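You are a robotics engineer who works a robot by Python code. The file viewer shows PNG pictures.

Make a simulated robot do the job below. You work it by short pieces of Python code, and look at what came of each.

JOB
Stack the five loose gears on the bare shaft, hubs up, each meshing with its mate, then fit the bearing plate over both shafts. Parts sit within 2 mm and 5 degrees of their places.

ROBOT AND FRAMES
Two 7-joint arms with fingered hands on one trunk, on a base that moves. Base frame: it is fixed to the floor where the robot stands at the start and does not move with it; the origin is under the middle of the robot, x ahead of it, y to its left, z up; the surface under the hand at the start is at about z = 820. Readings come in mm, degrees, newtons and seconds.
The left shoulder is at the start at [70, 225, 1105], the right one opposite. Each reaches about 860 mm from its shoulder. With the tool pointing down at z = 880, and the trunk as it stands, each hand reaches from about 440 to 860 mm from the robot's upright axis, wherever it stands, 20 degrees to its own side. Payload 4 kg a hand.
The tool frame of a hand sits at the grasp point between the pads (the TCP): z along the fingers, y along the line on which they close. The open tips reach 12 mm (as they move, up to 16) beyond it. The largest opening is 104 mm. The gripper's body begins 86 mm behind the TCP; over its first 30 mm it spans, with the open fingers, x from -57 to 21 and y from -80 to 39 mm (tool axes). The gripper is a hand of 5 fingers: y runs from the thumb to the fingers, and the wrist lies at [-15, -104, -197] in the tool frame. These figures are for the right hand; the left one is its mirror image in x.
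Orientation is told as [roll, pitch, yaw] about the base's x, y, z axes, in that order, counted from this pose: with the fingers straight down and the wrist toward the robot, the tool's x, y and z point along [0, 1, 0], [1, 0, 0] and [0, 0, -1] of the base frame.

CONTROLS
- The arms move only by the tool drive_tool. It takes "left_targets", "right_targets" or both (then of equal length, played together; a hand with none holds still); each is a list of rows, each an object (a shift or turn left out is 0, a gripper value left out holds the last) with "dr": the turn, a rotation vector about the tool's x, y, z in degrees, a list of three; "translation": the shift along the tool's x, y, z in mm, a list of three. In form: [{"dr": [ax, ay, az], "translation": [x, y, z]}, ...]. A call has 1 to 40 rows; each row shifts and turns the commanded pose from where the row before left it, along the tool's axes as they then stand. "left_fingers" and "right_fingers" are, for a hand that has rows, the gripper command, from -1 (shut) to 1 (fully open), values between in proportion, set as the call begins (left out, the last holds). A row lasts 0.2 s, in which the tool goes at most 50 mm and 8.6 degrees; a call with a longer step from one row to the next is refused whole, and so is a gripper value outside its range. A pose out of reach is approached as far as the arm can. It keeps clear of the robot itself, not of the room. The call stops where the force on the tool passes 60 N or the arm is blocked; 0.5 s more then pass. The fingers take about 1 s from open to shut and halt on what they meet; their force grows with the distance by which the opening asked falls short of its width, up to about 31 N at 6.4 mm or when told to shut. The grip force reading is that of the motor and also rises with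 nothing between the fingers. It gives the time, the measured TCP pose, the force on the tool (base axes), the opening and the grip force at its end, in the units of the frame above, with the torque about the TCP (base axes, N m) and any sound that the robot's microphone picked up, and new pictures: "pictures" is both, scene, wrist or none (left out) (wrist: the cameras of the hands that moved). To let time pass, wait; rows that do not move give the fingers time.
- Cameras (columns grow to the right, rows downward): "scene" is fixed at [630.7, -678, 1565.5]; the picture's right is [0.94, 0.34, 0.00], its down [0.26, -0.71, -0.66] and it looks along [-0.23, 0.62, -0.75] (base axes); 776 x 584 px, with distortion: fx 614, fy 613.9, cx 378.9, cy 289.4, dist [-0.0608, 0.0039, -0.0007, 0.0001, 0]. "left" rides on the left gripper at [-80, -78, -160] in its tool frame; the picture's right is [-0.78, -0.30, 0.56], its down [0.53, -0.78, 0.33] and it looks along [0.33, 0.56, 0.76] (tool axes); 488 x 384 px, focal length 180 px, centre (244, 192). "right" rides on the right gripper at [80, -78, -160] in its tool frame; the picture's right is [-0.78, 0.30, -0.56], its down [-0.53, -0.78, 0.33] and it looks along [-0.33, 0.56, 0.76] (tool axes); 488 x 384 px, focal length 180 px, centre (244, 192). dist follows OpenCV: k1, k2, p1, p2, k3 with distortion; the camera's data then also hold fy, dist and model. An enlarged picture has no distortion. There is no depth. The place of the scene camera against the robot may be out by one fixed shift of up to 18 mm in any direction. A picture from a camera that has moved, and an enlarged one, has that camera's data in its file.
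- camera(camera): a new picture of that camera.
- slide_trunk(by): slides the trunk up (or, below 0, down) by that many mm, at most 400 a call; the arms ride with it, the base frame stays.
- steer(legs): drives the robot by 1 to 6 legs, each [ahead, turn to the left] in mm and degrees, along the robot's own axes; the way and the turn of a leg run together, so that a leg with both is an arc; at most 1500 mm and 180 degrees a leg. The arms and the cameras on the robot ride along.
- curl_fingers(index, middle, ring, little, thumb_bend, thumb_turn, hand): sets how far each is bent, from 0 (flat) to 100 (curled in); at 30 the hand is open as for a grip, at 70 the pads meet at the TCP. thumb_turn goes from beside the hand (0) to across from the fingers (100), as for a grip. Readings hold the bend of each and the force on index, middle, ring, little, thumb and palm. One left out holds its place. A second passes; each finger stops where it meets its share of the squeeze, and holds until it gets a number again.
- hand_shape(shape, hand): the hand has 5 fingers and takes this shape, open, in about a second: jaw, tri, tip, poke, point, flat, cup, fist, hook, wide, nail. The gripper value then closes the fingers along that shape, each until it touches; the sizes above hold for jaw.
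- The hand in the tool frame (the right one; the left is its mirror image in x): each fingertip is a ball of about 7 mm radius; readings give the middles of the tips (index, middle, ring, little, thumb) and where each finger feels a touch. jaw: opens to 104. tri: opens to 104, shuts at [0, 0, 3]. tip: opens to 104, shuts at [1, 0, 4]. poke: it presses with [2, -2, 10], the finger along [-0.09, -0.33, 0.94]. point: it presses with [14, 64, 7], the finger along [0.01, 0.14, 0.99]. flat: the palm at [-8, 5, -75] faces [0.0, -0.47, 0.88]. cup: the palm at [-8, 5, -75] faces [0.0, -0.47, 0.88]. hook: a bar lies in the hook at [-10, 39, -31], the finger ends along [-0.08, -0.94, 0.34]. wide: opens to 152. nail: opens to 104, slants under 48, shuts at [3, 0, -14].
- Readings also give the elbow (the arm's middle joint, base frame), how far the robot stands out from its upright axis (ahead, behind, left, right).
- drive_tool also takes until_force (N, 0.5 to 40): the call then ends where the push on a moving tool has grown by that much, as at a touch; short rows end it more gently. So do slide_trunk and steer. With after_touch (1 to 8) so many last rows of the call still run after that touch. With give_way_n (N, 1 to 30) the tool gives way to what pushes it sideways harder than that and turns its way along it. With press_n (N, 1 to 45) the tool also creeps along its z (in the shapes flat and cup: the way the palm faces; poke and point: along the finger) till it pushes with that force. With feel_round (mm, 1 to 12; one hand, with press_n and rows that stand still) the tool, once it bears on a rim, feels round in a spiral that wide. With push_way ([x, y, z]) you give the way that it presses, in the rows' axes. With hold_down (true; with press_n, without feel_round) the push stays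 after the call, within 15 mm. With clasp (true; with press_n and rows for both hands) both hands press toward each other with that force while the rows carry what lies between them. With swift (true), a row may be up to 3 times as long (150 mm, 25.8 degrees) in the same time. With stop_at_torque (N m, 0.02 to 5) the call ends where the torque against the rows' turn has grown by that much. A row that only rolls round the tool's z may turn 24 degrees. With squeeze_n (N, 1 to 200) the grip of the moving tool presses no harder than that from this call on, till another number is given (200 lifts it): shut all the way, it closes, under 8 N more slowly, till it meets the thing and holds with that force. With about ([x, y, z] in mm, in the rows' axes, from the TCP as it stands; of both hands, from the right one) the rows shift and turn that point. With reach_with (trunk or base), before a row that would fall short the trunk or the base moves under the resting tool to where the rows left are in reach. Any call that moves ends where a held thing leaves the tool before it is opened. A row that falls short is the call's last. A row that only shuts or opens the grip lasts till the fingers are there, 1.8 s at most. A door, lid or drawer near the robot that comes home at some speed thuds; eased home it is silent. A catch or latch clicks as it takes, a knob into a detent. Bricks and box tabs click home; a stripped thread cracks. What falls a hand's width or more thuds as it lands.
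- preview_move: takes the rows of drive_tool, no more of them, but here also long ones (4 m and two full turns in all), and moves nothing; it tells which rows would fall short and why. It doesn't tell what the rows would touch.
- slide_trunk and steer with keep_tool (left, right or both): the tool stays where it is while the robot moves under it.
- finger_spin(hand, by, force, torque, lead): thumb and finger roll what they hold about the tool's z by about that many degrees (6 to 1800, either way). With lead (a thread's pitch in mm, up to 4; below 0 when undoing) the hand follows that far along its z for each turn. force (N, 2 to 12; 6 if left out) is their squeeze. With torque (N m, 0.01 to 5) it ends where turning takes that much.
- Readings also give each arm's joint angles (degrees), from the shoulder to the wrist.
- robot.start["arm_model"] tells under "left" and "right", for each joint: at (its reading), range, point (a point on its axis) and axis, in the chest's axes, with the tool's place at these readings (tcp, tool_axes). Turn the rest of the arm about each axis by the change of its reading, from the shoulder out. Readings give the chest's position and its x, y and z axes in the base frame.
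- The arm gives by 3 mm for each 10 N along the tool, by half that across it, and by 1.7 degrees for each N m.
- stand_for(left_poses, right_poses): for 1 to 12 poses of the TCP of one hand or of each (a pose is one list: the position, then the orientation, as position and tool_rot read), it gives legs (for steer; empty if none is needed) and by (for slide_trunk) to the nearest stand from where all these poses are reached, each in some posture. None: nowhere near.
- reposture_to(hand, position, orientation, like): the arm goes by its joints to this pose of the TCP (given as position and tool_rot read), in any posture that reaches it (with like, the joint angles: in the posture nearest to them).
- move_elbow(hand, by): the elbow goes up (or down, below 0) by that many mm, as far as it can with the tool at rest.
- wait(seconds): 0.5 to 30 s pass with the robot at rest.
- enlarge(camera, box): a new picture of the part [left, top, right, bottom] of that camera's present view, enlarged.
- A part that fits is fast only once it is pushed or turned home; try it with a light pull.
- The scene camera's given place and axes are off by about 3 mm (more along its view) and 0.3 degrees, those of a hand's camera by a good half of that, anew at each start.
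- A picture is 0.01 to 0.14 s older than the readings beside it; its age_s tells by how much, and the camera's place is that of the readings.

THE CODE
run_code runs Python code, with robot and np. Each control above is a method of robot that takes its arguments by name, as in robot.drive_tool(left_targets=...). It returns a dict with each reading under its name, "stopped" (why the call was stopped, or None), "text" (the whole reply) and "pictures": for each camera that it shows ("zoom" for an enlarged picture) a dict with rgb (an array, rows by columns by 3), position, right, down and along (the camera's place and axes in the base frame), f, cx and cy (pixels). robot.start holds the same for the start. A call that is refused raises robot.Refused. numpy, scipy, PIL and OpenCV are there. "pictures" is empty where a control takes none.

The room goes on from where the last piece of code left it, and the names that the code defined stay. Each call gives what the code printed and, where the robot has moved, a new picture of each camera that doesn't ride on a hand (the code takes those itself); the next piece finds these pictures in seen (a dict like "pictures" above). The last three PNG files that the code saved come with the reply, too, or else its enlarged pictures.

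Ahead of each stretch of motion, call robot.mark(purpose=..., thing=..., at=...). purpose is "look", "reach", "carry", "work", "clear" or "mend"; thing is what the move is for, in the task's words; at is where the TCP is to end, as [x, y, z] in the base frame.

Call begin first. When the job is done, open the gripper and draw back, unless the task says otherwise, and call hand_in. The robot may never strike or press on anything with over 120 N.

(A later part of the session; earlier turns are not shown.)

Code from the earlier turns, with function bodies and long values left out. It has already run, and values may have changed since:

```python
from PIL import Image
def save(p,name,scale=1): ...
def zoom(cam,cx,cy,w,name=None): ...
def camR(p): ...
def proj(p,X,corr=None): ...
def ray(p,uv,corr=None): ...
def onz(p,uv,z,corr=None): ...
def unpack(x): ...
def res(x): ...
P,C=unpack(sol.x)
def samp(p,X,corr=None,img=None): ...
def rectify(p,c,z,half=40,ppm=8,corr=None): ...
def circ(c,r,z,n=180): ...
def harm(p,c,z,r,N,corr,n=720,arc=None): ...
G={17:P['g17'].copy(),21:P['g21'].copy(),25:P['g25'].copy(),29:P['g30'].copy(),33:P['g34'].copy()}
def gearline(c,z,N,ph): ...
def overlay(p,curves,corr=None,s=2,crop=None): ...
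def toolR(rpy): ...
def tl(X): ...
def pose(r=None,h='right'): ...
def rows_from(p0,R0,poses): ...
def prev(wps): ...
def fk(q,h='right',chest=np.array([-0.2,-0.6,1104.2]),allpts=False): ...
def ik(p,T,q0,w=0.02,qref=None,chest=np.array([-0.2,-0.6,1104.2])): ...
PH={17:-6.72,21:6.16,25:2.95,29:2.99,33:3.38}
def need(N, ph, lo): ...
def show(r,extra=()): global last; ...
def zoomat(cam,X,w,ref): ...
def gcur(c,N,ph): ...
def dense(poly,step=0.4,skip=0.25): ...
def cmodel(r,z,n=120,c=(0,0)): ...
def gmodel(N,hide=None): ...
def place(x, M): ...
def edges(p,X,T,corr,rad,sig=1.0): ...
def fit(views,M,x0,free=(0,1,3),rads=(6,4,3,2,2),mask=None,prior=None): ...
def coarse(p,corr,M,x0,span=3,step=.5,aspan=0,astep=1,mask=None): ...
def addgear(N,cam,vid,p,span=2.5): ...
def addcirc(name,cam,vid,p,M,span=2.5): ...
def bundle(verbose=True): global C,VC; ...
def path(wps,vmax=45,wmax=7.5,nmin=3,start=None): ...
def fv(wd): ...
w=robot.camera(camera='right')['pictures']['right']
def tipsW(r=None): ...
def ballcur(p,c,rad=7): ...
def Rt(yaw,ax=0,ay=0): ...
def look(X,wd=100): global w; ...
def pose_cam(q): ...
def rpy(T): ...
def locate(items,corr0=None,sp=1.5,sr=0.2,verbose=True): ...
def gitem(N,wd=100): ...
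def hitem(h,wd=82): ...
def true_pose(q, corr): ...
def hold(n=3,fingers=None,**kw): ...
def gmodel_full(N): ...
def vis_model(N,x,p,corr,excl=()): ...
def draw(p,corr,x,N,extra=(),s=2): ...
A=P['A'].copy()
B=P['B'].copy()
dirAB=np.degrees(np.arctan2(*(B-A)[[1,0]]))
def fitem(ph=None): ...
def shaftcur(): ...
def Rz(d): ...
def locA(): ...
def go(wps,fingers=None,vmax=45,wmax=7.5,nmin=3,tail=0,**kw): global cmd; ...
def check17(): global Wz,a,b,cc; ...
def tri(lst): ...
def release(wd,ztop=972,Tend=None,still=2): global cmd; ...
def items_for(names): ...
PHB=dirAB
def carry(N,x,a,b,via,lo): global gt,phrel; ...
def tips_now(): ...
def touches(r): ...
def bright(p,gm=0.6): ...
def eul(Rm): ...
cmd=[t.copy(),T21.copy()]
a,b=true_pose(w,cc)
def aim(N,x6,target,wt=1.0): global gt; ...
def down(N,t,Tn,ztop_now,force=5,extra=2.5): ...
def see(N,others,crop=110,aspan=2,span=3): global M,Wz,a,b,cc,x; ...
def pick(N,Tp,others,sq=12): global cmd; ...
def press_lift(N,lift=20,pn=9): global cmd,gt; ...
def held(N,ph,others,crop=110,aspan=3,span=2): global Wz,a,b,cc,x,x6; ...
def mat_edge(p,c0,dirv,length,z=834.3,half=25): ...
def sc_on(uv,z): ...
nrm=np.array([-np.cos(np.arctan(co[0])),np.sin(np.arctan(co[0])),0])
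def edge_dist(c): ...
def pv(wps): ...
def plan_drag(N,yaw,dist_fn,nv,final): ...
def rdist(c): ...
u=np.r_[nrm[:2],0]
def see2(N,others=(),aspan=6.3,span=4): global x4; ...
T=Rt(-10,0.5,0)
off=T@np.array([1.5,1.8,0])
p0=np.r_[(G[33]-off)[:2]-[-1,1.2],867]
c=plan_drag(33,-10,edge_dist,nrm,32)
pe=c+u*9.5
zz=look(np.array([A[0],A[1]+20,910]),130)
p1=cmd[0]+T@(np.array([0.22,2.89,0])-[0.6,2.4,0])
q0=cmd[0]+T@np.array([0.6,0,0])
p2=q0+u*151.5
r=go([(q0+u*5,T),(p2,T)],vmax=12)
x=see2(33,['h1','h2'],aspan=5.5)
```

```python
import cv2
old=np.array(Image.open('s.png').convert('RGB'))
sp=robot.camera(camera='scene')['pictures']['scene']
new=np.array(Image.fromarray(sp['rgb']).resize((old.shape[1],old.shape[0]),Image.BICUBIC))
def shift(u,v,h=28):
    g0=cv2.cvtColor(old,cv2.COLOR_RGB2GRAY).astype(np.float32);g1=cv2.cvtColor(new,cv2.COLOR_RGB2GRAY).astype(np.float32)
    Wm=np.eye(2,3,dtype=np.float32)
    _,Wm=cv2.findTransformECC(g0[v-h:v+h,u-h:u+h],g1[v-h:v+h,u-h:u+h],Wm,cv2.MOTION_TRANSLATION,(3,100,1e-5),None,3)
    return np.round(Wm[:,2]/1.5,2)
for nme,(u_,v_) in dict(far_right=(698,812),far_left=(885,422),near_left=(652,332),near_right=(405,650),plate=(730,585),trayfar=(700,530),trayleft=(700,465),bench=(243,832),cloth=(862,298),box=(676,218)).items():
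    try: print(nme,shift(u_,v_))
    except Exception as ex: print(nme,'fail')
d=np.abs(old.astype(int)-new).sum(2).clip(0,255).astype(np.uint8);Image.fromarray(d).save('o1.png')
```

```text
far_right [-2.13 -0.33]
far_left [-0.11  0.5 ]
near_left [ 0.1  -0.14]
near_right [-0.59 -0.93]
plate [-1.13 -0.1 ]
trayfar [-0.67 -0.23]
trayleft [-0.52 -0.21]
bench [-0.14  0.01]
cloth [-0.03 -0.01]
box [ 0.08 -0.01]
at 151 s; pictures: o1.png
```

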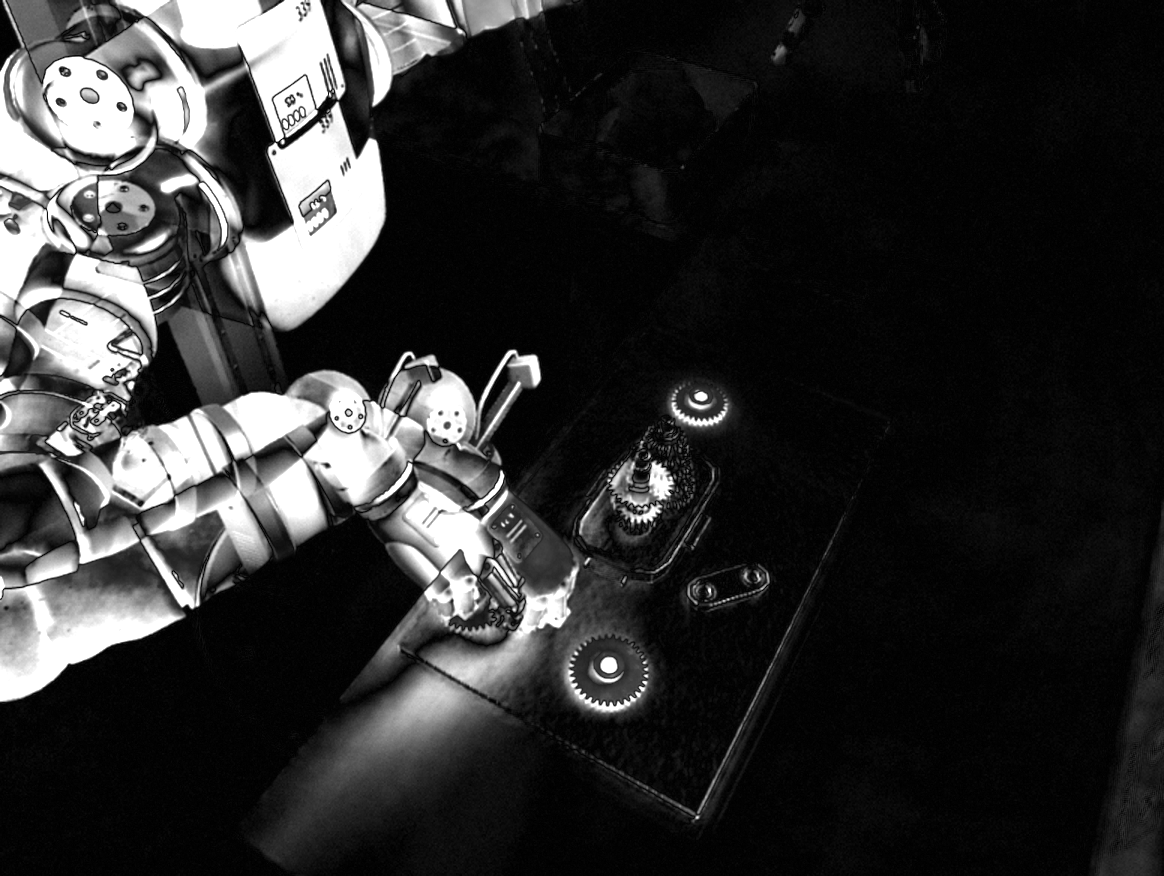

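```python
pts=[(698,812),(885,422),(652,332),(730,585),(700,530),(700,465),(620,572),(650,578),(760,700),(820,560),(560,735),(780,378)]
rowsX=[];
for (u_,v_) in pts:
    try: s_=shift(u_,v_)
    except: continue
    uv=np.array([(u_+.5)/1.5-.5,(v_+.5)/1.5-.5])
    X0=np.ravel(onz(sp,uv,838.));X1=np.ravel(onz(sp,uv+s_,838.))
    print((u_,v_),X0,X1-X0);rowsX.append((X0[:2],(X1-X0)[:2]))
```

```text
(698, 812) [ 639.13 -410.24  838.  ] [-2.41 -0.49  0.  ]
(885, 422) [721.62  51.01 838.  ] [-0.02 -1.15  0.  ]
(652, 332) [448.89 100.89 838.  ] [0.06 0.4  0.  ]
(730, 585) [ 614.4  -202.34  838.  ] [-1.5  -0.38  0.  ]
(700, 530) [ 572.84 -152.09  838.  ] [-1.01  0.06  0.  ]
(700, 465) [552.23 -73.71 838.  ] [-0.85  0.13  0.  ]
(620, 572) [ 515.25 -223.7   838.  ] [-1.22  0.23  0.  ]
(650, 578) [ 543.27 -220.37  838.  ] [-1.23  0.29  0.  ]
(760, 700) [ 664.36 -303.3   838.  ] [-1.95 -1.1   0.  ]
(820, 560) [ 687.22 -146.7   838.  ] [-0.89 -0.2  -0.  ]
(560, 735) [ 517.57 -389.28  838.  ] [-0.59 -0.07  0.  ]
(780, 378) [603.71  77.67 838.  ] [ 0.04 -0.18  0.  ]
at 151 s; pictures: none, as the robot has not moved
```

```python
th=-0.0052;c0=np.array([545.,70.])
def mv(X):
    X=np.array(X,float);d=X[:2]-c0;X[:2]+=th*np.array([-d[1],d[0]]);return X
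A=mv(A);B=mv(B);P['h1']=mv(P['h1']);P['h2']=mv(P['h2']);dirAB+=np.degrees(th);PHB+=np.degrees(th)
print(A,B,P,dirAB)
G[33]=np.r_[x[:2],851.29];PH[33]=x[3]
T5=Rt(-10,-3.8,0)
p3=cmd[0]+u*2.0;p3[2]=845.8-(844.4-(844.5-48*np.sin(np.radians(4.05))))
print(p3)
robot.mark(purpose='reach',thing='33-tooth gear',at=[float(v) for v in p3])
r=go([(p3,T5)],vmax=3,wmax=2,nmin=3,until_force=4)
if not r['stopped']:
    r=hold(6,fingers=-1,squeeze_n=8);touches(r)
    r=hold(4,fingers=-1,squeeze_n=18);touches(r)
    gt=np.array([-0.5,8.3,-9.5])
    x,x6=held(33,PH[33],['h1','h2'],aspan=5,span=3)
```

```text
[ 513.25 -145.04  948.28] [522.15 -95.83 948.3 ] {'g17': array([ 607.06, -364.92,  850.21]), 'g21': array([658.75, -42.92, 849.84]), 'g25': array([ 440.51, -272.23,  849.04]), 'g30': array([530.08,  36.02, 850.6 ]), 'g34': array([ 537.8 , -305.35,  849.94]), 'h1': array([ 595.9 , -199.05,  845.17]), 'h2': array([ 634.9 , -167.75,  845.23]), 'A': array([ 514.37, -145.2 ,  948.28]), 'B': array([523.01, -95.94, 948.3 ]), 'old17': array([ 607.56, -362.7 ,  843.29])} 79.74542804158658
[ 386.84 -278.95  842.51]
t 152.4 stopped None
  position [387.6, -277.6, 840.3]
  tool_rot [0.4, -4.1, -9.8]
  force [1.7, -0.5, 0.8]
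  wrist_torque [-0.07, -0.07, 0.0]
  width 79.6
  grasp_force 0.0
  finger forces [0.3, 2.2, 0.0, 0.0, 0.1, 0.0]
  fingertips [[8.7, 48.2, 3.5], [-8.8, 47.2, 4.3], [-25.1, -6.4, -56.9], [-36.0, -6.9, -62.5], [-0.1, -48.1, 2.9]]
  joint angles [40.1, 73.8, -84.1, 135.3, 5.2, -67.8, 93.5]
  > right joints allow a turn about the tool's z of: [80.0, -50.0]
   ['right_touch: [-, [-8.7, 42.8, 5.5], -, -, -]']
t 155.0 stopped None
  position [387.6, -277.5, 840.3]
  tool_rot [0.3, -4.2, -9.8]
  force [1.1, 0.7, 1.2]
  wrist_torque [-0.04, -0.06, -0.01]
  width 65.6
  grasp_force 7.8
  finger forces [4.4, 4.2, 0.0, 0.1, 6.1, 0.0]
  fingertips [[9.4, 45.2, 4.4], [-8.9, 45.3, 4.4], [-24.6, -5.3, -64.6], [-37.0, -6.9, -69.6], [0.5, -33.8, 2.6]]
  joint angles [40.1, 73.8, -84.1, 135.3, 5.2, -67.8, 93.5]
  > right joints allow a turn about the tool's z of: [80.0, -50.0]
    ['right_touch: [[8.0, 39.6, 4.1], [-10.4, 41.8, 6.9], -, -, [0.3, -28.2, 2.3]]'] [41.0, 41.0, 100.0, 100.0, 49.0, 100.0]
t 155.9 stopped None
  position [387.4, -277.2, 840.5]
  tool_rot [0.4, -4.0, -9.8]
  force [0.5, 1.2, 1.2]
  wrist_torque [-0.02, 0.03, -0.04]
  width 60.6
  grasp_force 18.0
  finger forces [8.5, 10.2, 0.0, 0.1, 18.4, 0.0]
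  fingertips [[10.3, 44.3, 4.4], [-8.9, 45.3, 4.4], [-25.0, -3.5, -64.7], [-36.7, -5.8, -71.1], [0.3, -32.2, 2.5]]
  joint angles [40.1, 73.8, -84.1, 135.3, 5.3, -67.9, 93.4]
  > right joints allow a turn about the tool's z of: [80.0, -50.0]
    ['right_touch: [[7.9, 39.4, 3.6], [-8.8, 41.7, 5.5], -, -, [0.0, -28.0, 2.7]]'] [42.0, 41.0, 100.0, 100.0, 53.0, 100.0]
  off [-3.65 -1.57  0.    0.  ] 0.42 105
  off [-1.16  1.36  0.    0.  ] 0.43 82
  corr [10.69  3.34 -2.79] [ 0.51 -0.29 -0.19] res [-3.65 -5.29  3.49  4.69]
hand [ 395.44 -273.72  836.14] [  0.13  -3.73 -10.3 ] cmd [ 386.84 -278.95  842.51] [  0.   -3.8 -10. ]
gear [ 403.22 -277.33  846.16    7.86    0.      0.  ] 0.23 391 in tool [-2.14  8.94 -9.46] to A [110.03 132.29] turn -4.4781932613444715
6dof [ 403.21 -277.27  846.3     7.62   -0.35    0.57] 0.17 392 in tool [-2.08  8.93 -9.6 ]
at 156 s; pictures: scene, o2.png, o1.png
```

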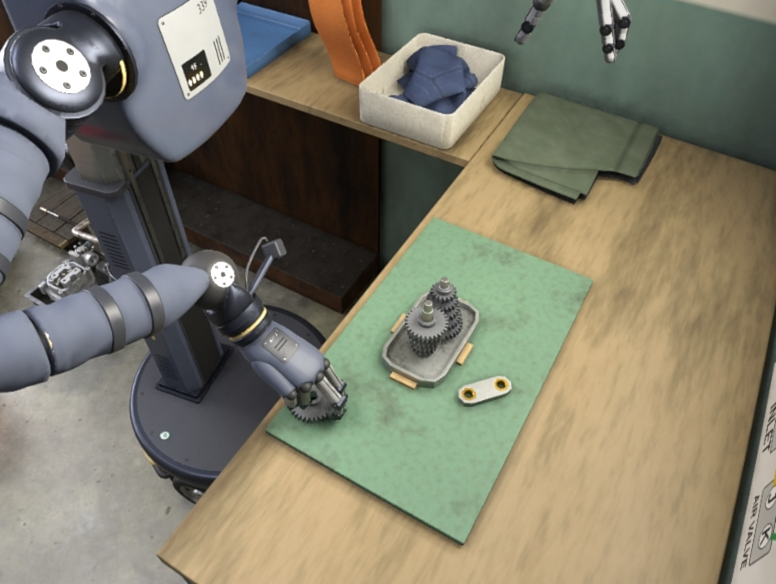

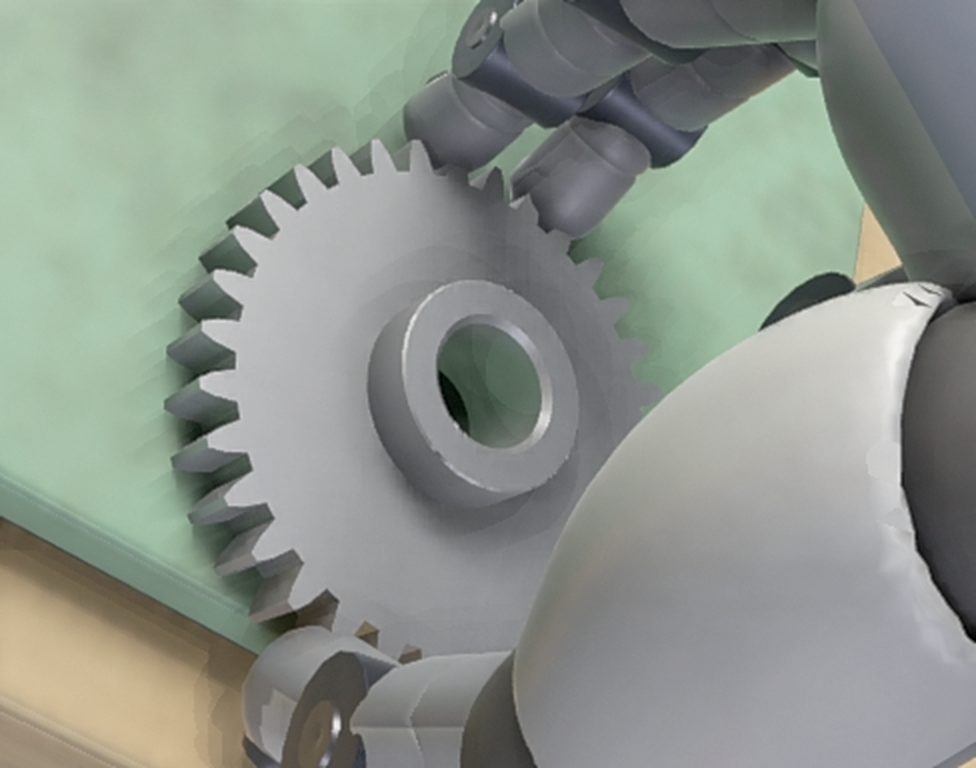

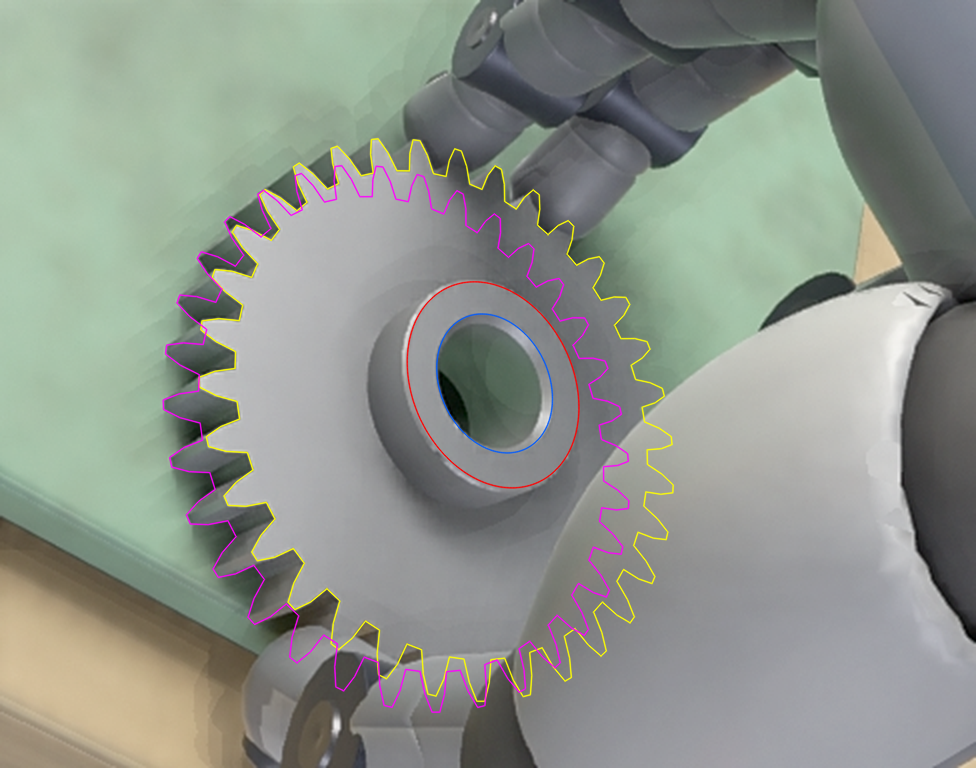

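```python
gt=b.T@(x6[:3]-a)
robot.mark(purpose='carry',thing='33-tooth gear',at=[float(A[0]-8),float(A[1]),923.])
r=go([(cmd[0]+[0,0,24],T5)],vmax=6,nmin=5);touches(r)
x,x6=held(33,x6[3],[],aspan=3,span=3)
```

```text
t 157.2 stopped None
  position [387.4, -276.5, 863.8]
  tool_rot [0.4, -3.9, -9.7]
  force [0.3, 0.1, -2.6]
  wrist_torque [0.04, 0.0, 0.04]
  width 59.9
  grasp_force 18.1
  finger forces [8.1, 9.8, 0.0, 0.0, 19.3, 0.1]
  fingertips [[9.7, 43.3, 3.4], [-9.3, 44.3, 4.1], [-25.0, -3.5, -64.7], [-36.7, -5.8, -71.1], [0.5, -32.6, 3.0]]
  joint angles [42.0, 75.6, -82.1, 138.5, 9.4, -69.6, 91.4]
  > right joints allow a turn about the tool's z of: [80.0, -50.0]
   ['right_touch: [[7.9, 38.8, 3.8], [-9.0, 39.0, 3.7], -, -, [-0.5, -28.9, 3.2]]']
    ['right_touch: [[7.9, 38.8, 3.8], [-9.0, 39.0, 3.7], -, -, [-0.5, -28.9, 3.2]]'] [42.0, 42.0, 100.0, 100.0, 53.0, 100.0]
hand [ 385.81 -276.06  863.94] [ 0.4  -3.92 -9.86] cmd [ 386.84 -278.95  866.51] [  0.   -3.8 -10. ]
gear [ 392.83 -279.64  874.11    7.95    0.      0.  ] 0.27 391 in tool [-2.26  8.21 -9.65] to A [120.42 134.6 ] turn -4.563540682273142
6dof [ 392.96 -279.92  873.5     8.32    1.63   -0.54] 0.24 403 in tool [-2.52  8.34 -9.03]
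at 157 s; pictures: scene, o2.png, o1.png
```

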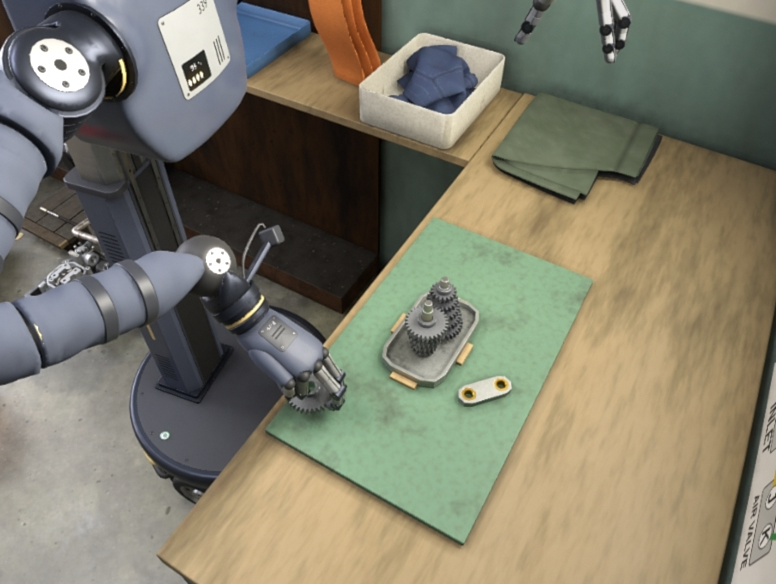

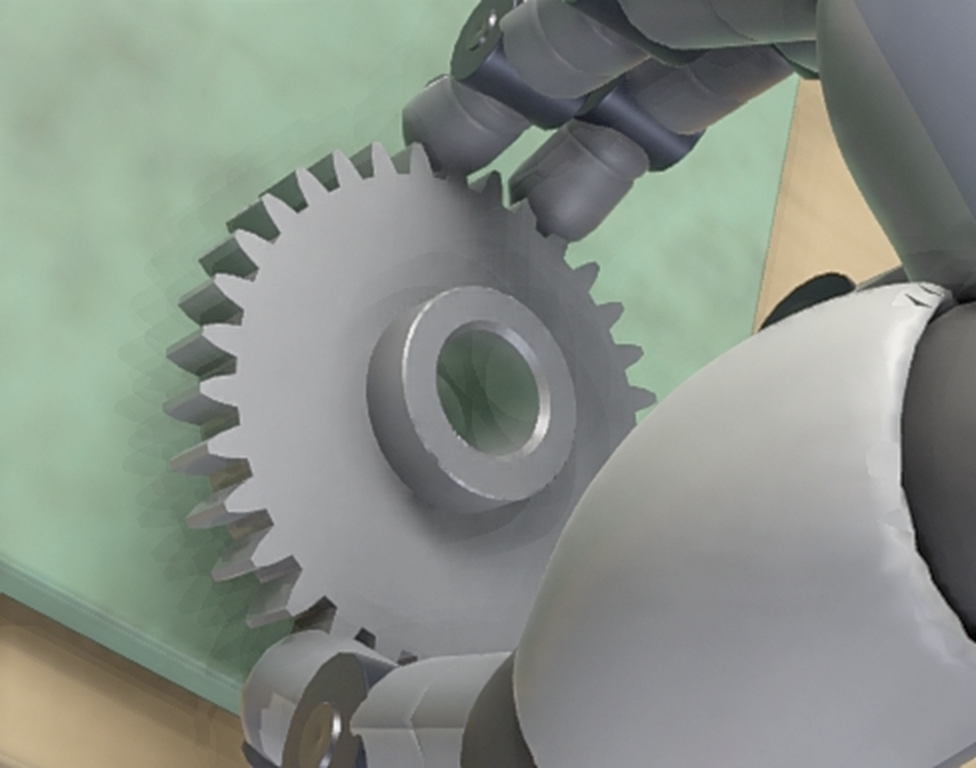

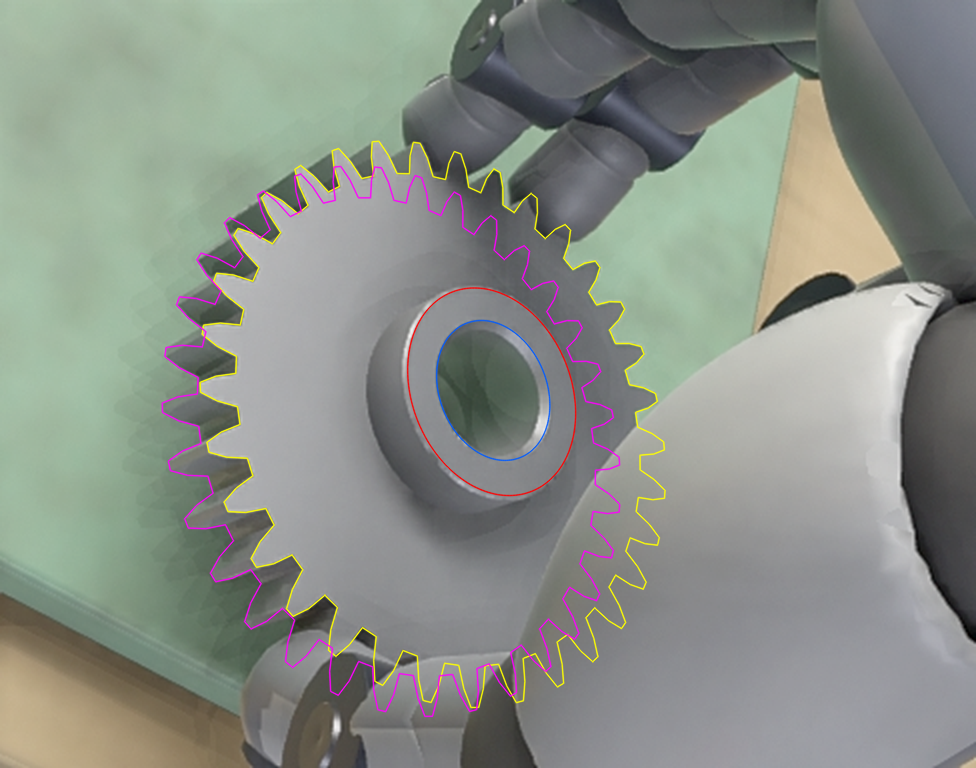

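```python
t,Tn=aim(33,x6,[A[0],A[1],972.3],wt=1.0)
t=t+[1.0,1.0,-3]
mid1=np.array([410,-258,935.]);mid2=np.array([t[0]-50,t[1]-48,t[2]+12])
r=go([(mid1,T5),(mid2,Tn),(t,Tn)],vmax=26);touches(r)
x,x6=held(33,dirAB,['B','h2'],aspan=3,span=3)
save(w,'w.png',2)
```

```text
turn -4.942281830189883 hand [ 507.37 -143.73  965.27] [ -1.71  -3.55 -14.84]
t 160.5 stopped None
  position [508.7, -142.0, 959.9]
  tool_rot [-1.4, -3.8, -14.7]
  force [-1.0, 0.2, -2.2]
  wrist_torque [0.01, 0.0, 0.01]
  width 59.4
  grasp_force 18.2
  finger forces [8.3, 10.1, 0.0, 0.0, 19.5, 0.0]
  fingertips [[9.7, 43.3, 3.4], [-9.3, 44.3, 4.1], [-25.0, -3.5, -64.7], [-36.7, -5.8, -71.1], [0.5, -32.6, 3.0]]
  joint angles [64.8, 39.6, -75.5, 122.2, 31.2, -99.7, 86.3]
  > right joints allow a turn about the tool's z of: [80.0, -250.0]
   ['right_touch: [[8.7, 38.5, 4.5], [-9.3, 40.3, 3.7], -, -, [0.3, -28.4, 3.0]]']
    ['right_touch: [[8.7, 38.5, 4.5], [-9.3, 40.3, 3.7], -, -, [0.3, -28.4, 3.0]]'] [42.0, 42.0, 100.0, 100.0, 53.0, 100.0]
  off [-2.02  1.46  0.   -0.06] 0.25 190
  off [-2.76  1.93  0.    0.  ] 0.25 120
  corr [ 1.17 -0.84  0.91] [-0.09 -0.11 -0.02] res [ 0.05 -0.04  0.05 -0.04]
hand [ 507.56 -141.25  959.89] [ -1.41  -3.77 -14.56] cmd [ 508.37 -142.73  962.27] [ -1.71  -3.55 -14.84]
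gear [ 514.4  -145.5   969.51   79.72    0.      0.  ] 0.23 396 in tool [-2.61  8.3  -9.03] to A [-1.15  0.45] turn 0.029406712204249175
6dof [ 514.39 -145.58  969.35   79.81    0.24   -0.37] 0.23 399 in tool [-2.69  8.3  -8.87]
at 160 s; pictures: scene, o2.png, o1.png, w.png
```

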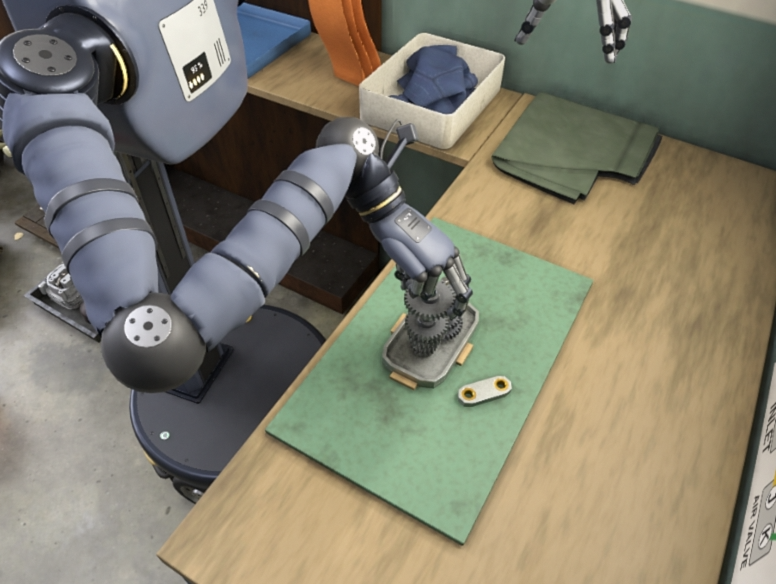

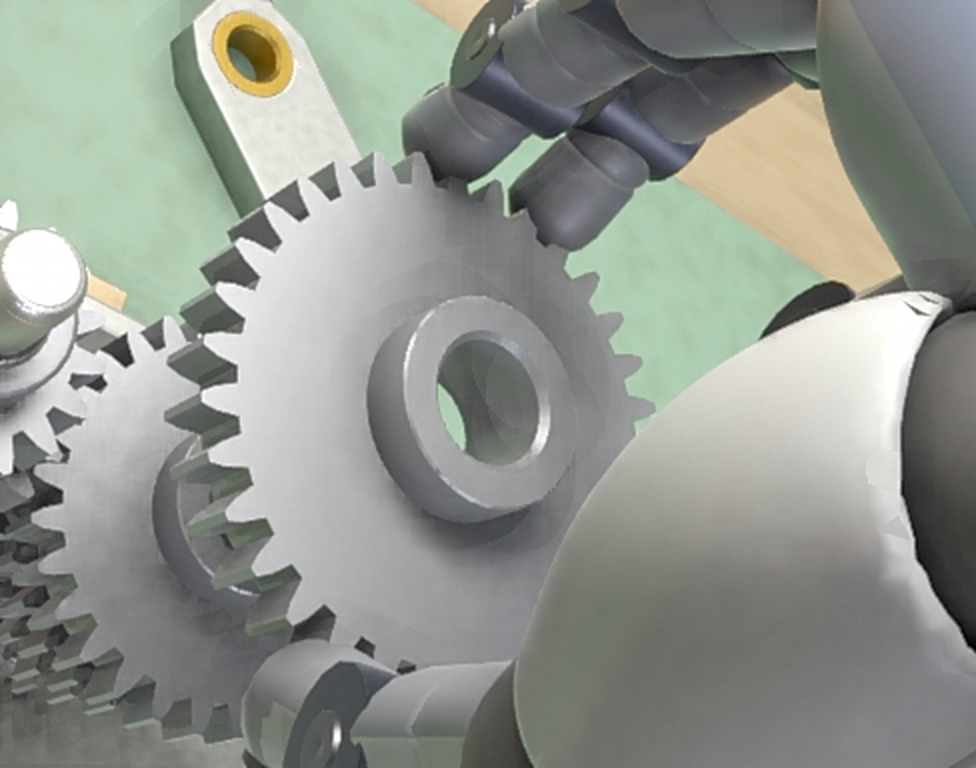

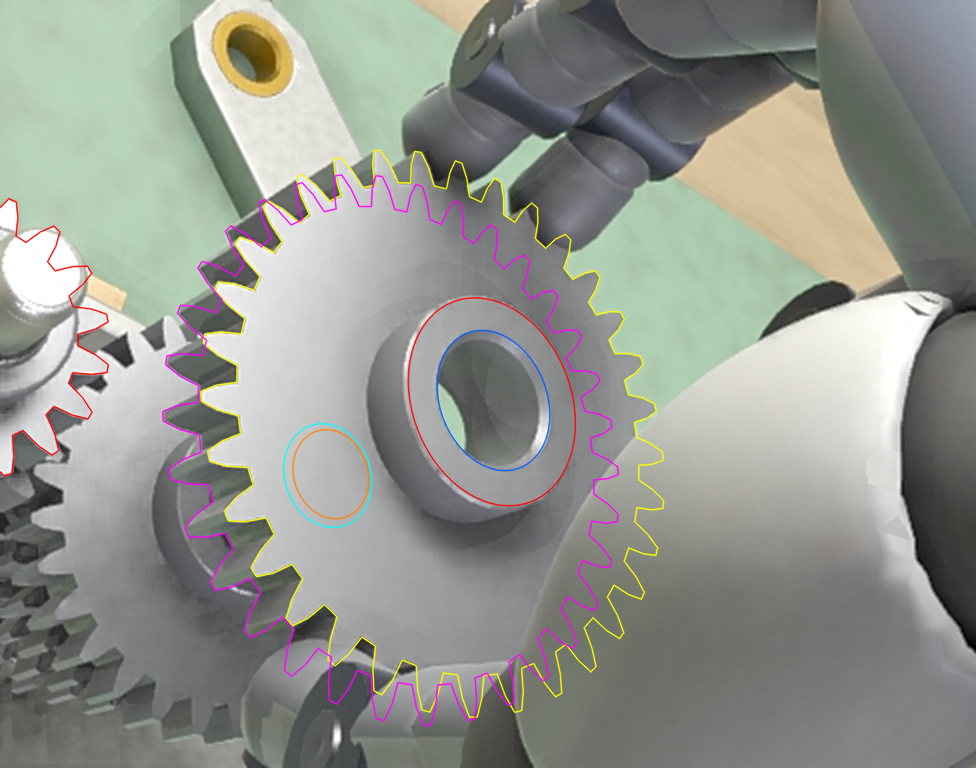

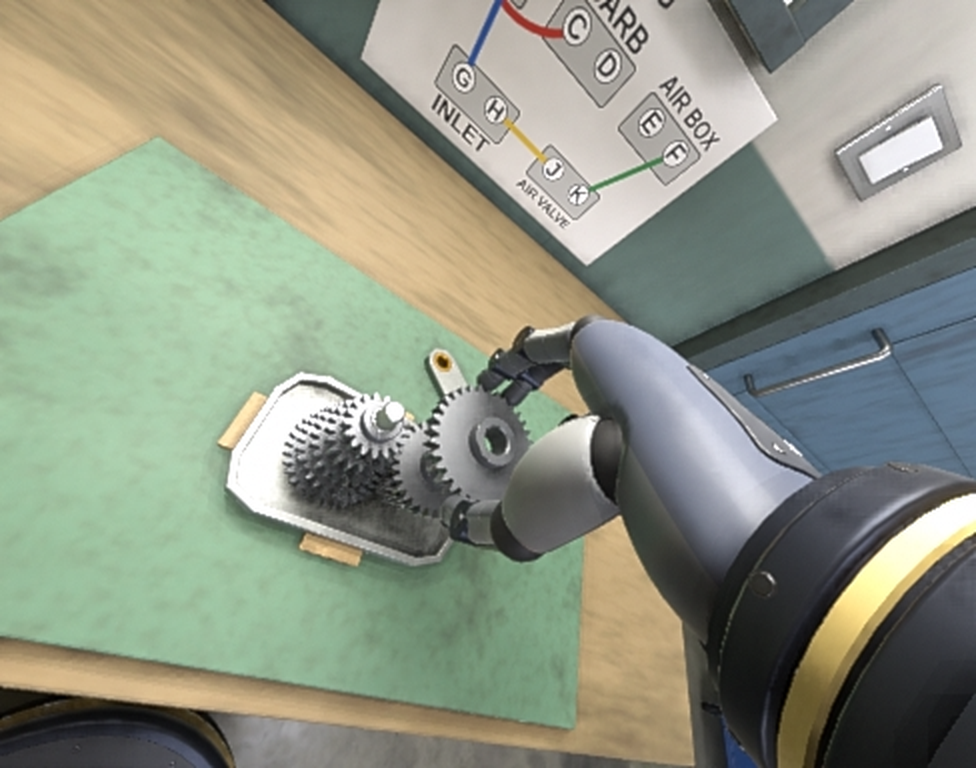

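```python
t,Tn=aim(33,x6,[A[0],A[1],x6[2]],wt=0.7)
robot.mark(purpose='carry',thing='33-tooth gear',at=[float(t[0]),float(t[1]),float(t[2]-(x6[2]-933.1))])
r=down(33,t,Tn,x6[2],force=6);touches(r)
x,x6=held(33,dirAB,['B','h2'],aspan=3,span=3)
```

```text
turn -0.06789489660407355 hand [ 507.19 -142.21  962.29] [ -1.93  -3.35 -14.9 ]
t 162.8 stopped None
  position [507.5, -141.1, 922.7]
  tool_rot [-1.6, -3.4, -14.6]
  force [3.4, -0.8, -0.5]
  wrist_torque [-0.02, 0.02, 0.01]
  width 59.4
  grasp_force 18.1
  finger forces [8.9, 10.8, 0.0, 0.1, 19.0, 0.0]
  fingertips [[9.0, 42.7, 3.8], [-9.3, 44.3, 4.1], [-25.0, -5.2, -65.6], [-36.7, -5.8, -71.1], [0.2, -32.8, 2.9]]
  joint angles [61.6, 39.5, -78.6, 120.2, 27.1, -96.1, 87.8]
  > right joints allow a turn about the tool's z of: [80.0, -250.0]
   ['right_touch: [[7.6, 38.6, 4.1], [-8.7, 39.4, 1.9], -, -, [-0.1, -28.3, 3.0]]']
    ['right_touch: [[7.6, 38.6, 4.1], [-8.7, 39.4, 1.9], -, -, [-0.1, -28.3, 3.0]]'] [42.0, 42.0, 100.0, 100.0, 53.0, 100.0]
  off [-0.73  0.51  0.   -0.12] 0.26 183
  off [-1.27  0.61  0.    0.  ] 0.25 120
  corr [ 0.19 -0.31  0.48] [-0.09 -0.02  0.01] res [ 0.04  0.08 -0.02 -0.15]
hand [ 506.62 -140.84  922.15] [ -1.58  -3.46 -14.53] cmd [ 507.19 -142.21  923.54] [ -1.93  -3.35 -14.9 ]
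gear [ 513.39 -145.53  931.58   80.18    0.      0.  ] 0.23 398 in tool [-3.09  8.29 -8.86] to A [-0.14  0.49] turn -0.43544210842107134
6dof [ 513.33 -145.41  931.77   80.22   -0.41   -0.22] 0.24 396 in tool [-2.99  8.21 -9.06]
at 163 s; pictures: scene, o2.png, o1.png
```

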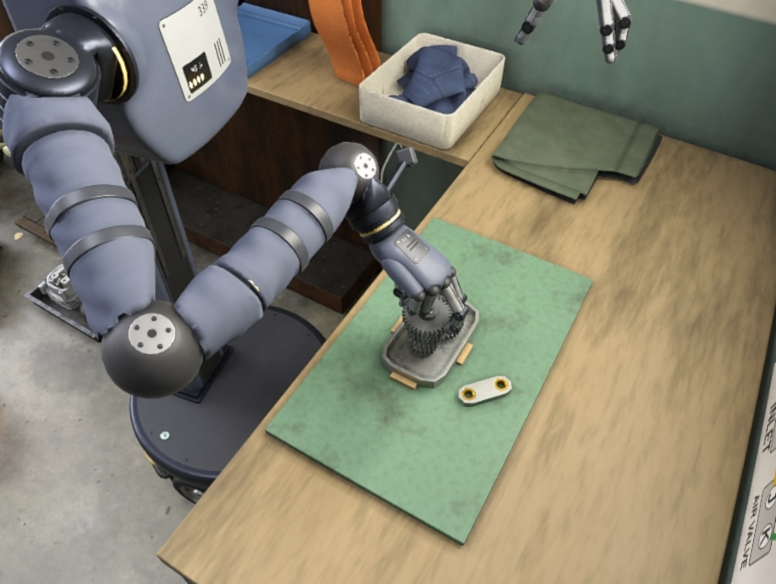

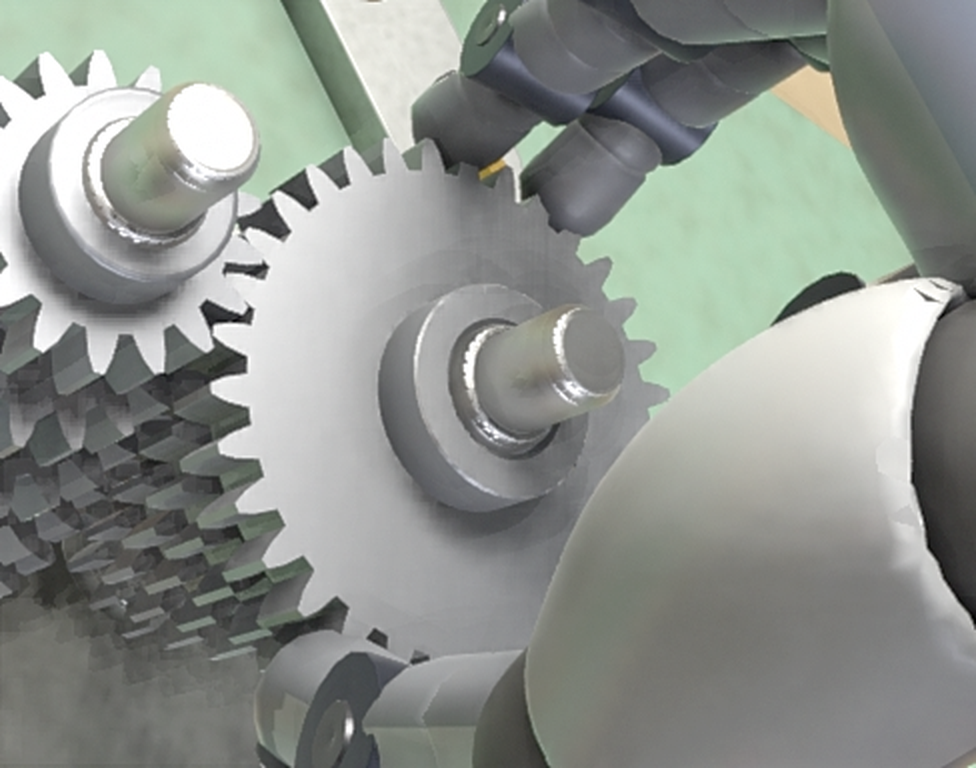

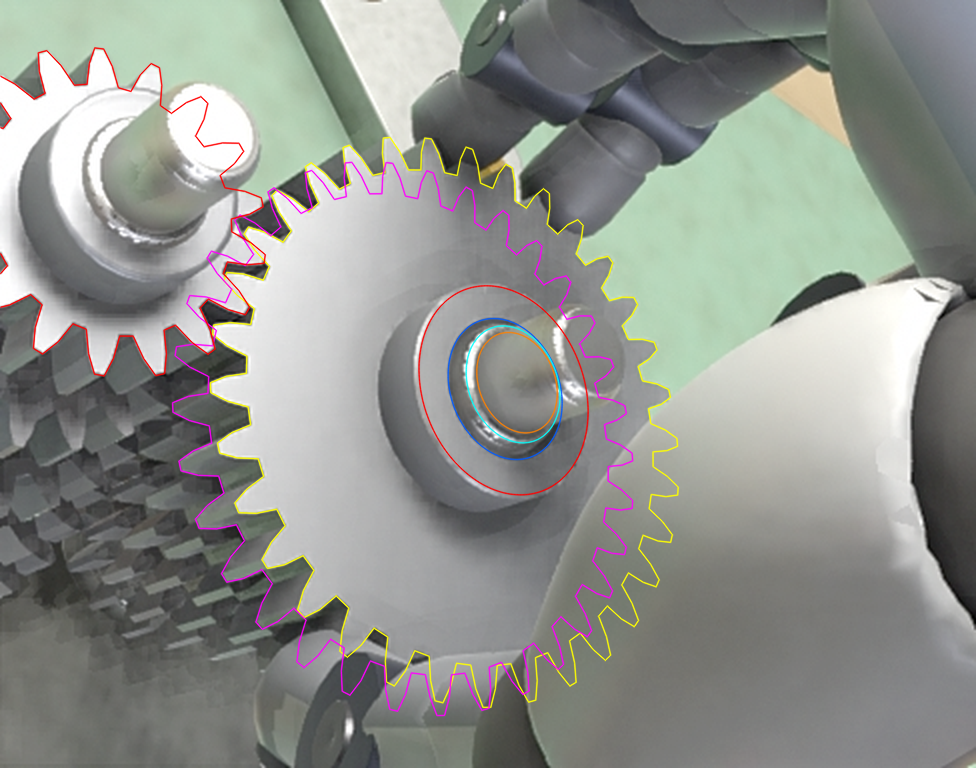

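```python
robot.mark(purpose='clear',thing='33-tooth gear',at=[float(cmd[0][0]),float(cmd[0][1]),968.])
r=release(78,ztop=968)
zz=look(np.array([A[0],A[1]+20,920]),130);save(bright(zz,.7),'o2.png',2)
pc=(P['h1']+P['h2'])/2
zp=zoomat('right',pc,82,w);save(zp,'o1.png',2)
zs=zoomat('scene',pc,130,sp);save(zs,'o3.png',2)
```

```text
t 165.2 stopped None
  position [506.3, -140.2, 968.1]
  tool_rot [-1.7, -3.4, -14.6]
  force [0.8, 0.0, -0.2]
  wrist_torque [0.02, 0.01, -0.02]
  width 79.7
  grasp_force 0.1
  finger forces [0.0, 0.0, 0.1, 0.1, 0.1, 0.0]
  fingertips [[9.2, 45.9, 4.3], [-8.9, 47.5, 4.7], [-24.0, -6.8, -56.4], [-36.5, -7.6, -62.2], [-0.5, -47.2, 2.1]]
  joint angles [66.1, 39.3, -75.5, 122.3, 32.8, -100.5, 86.4]
  > right joints allow a turn about the tool's z of: [80.0, -250.0]
at 165 s; pictures: scene, o2.png, o1.png, o3.png
```

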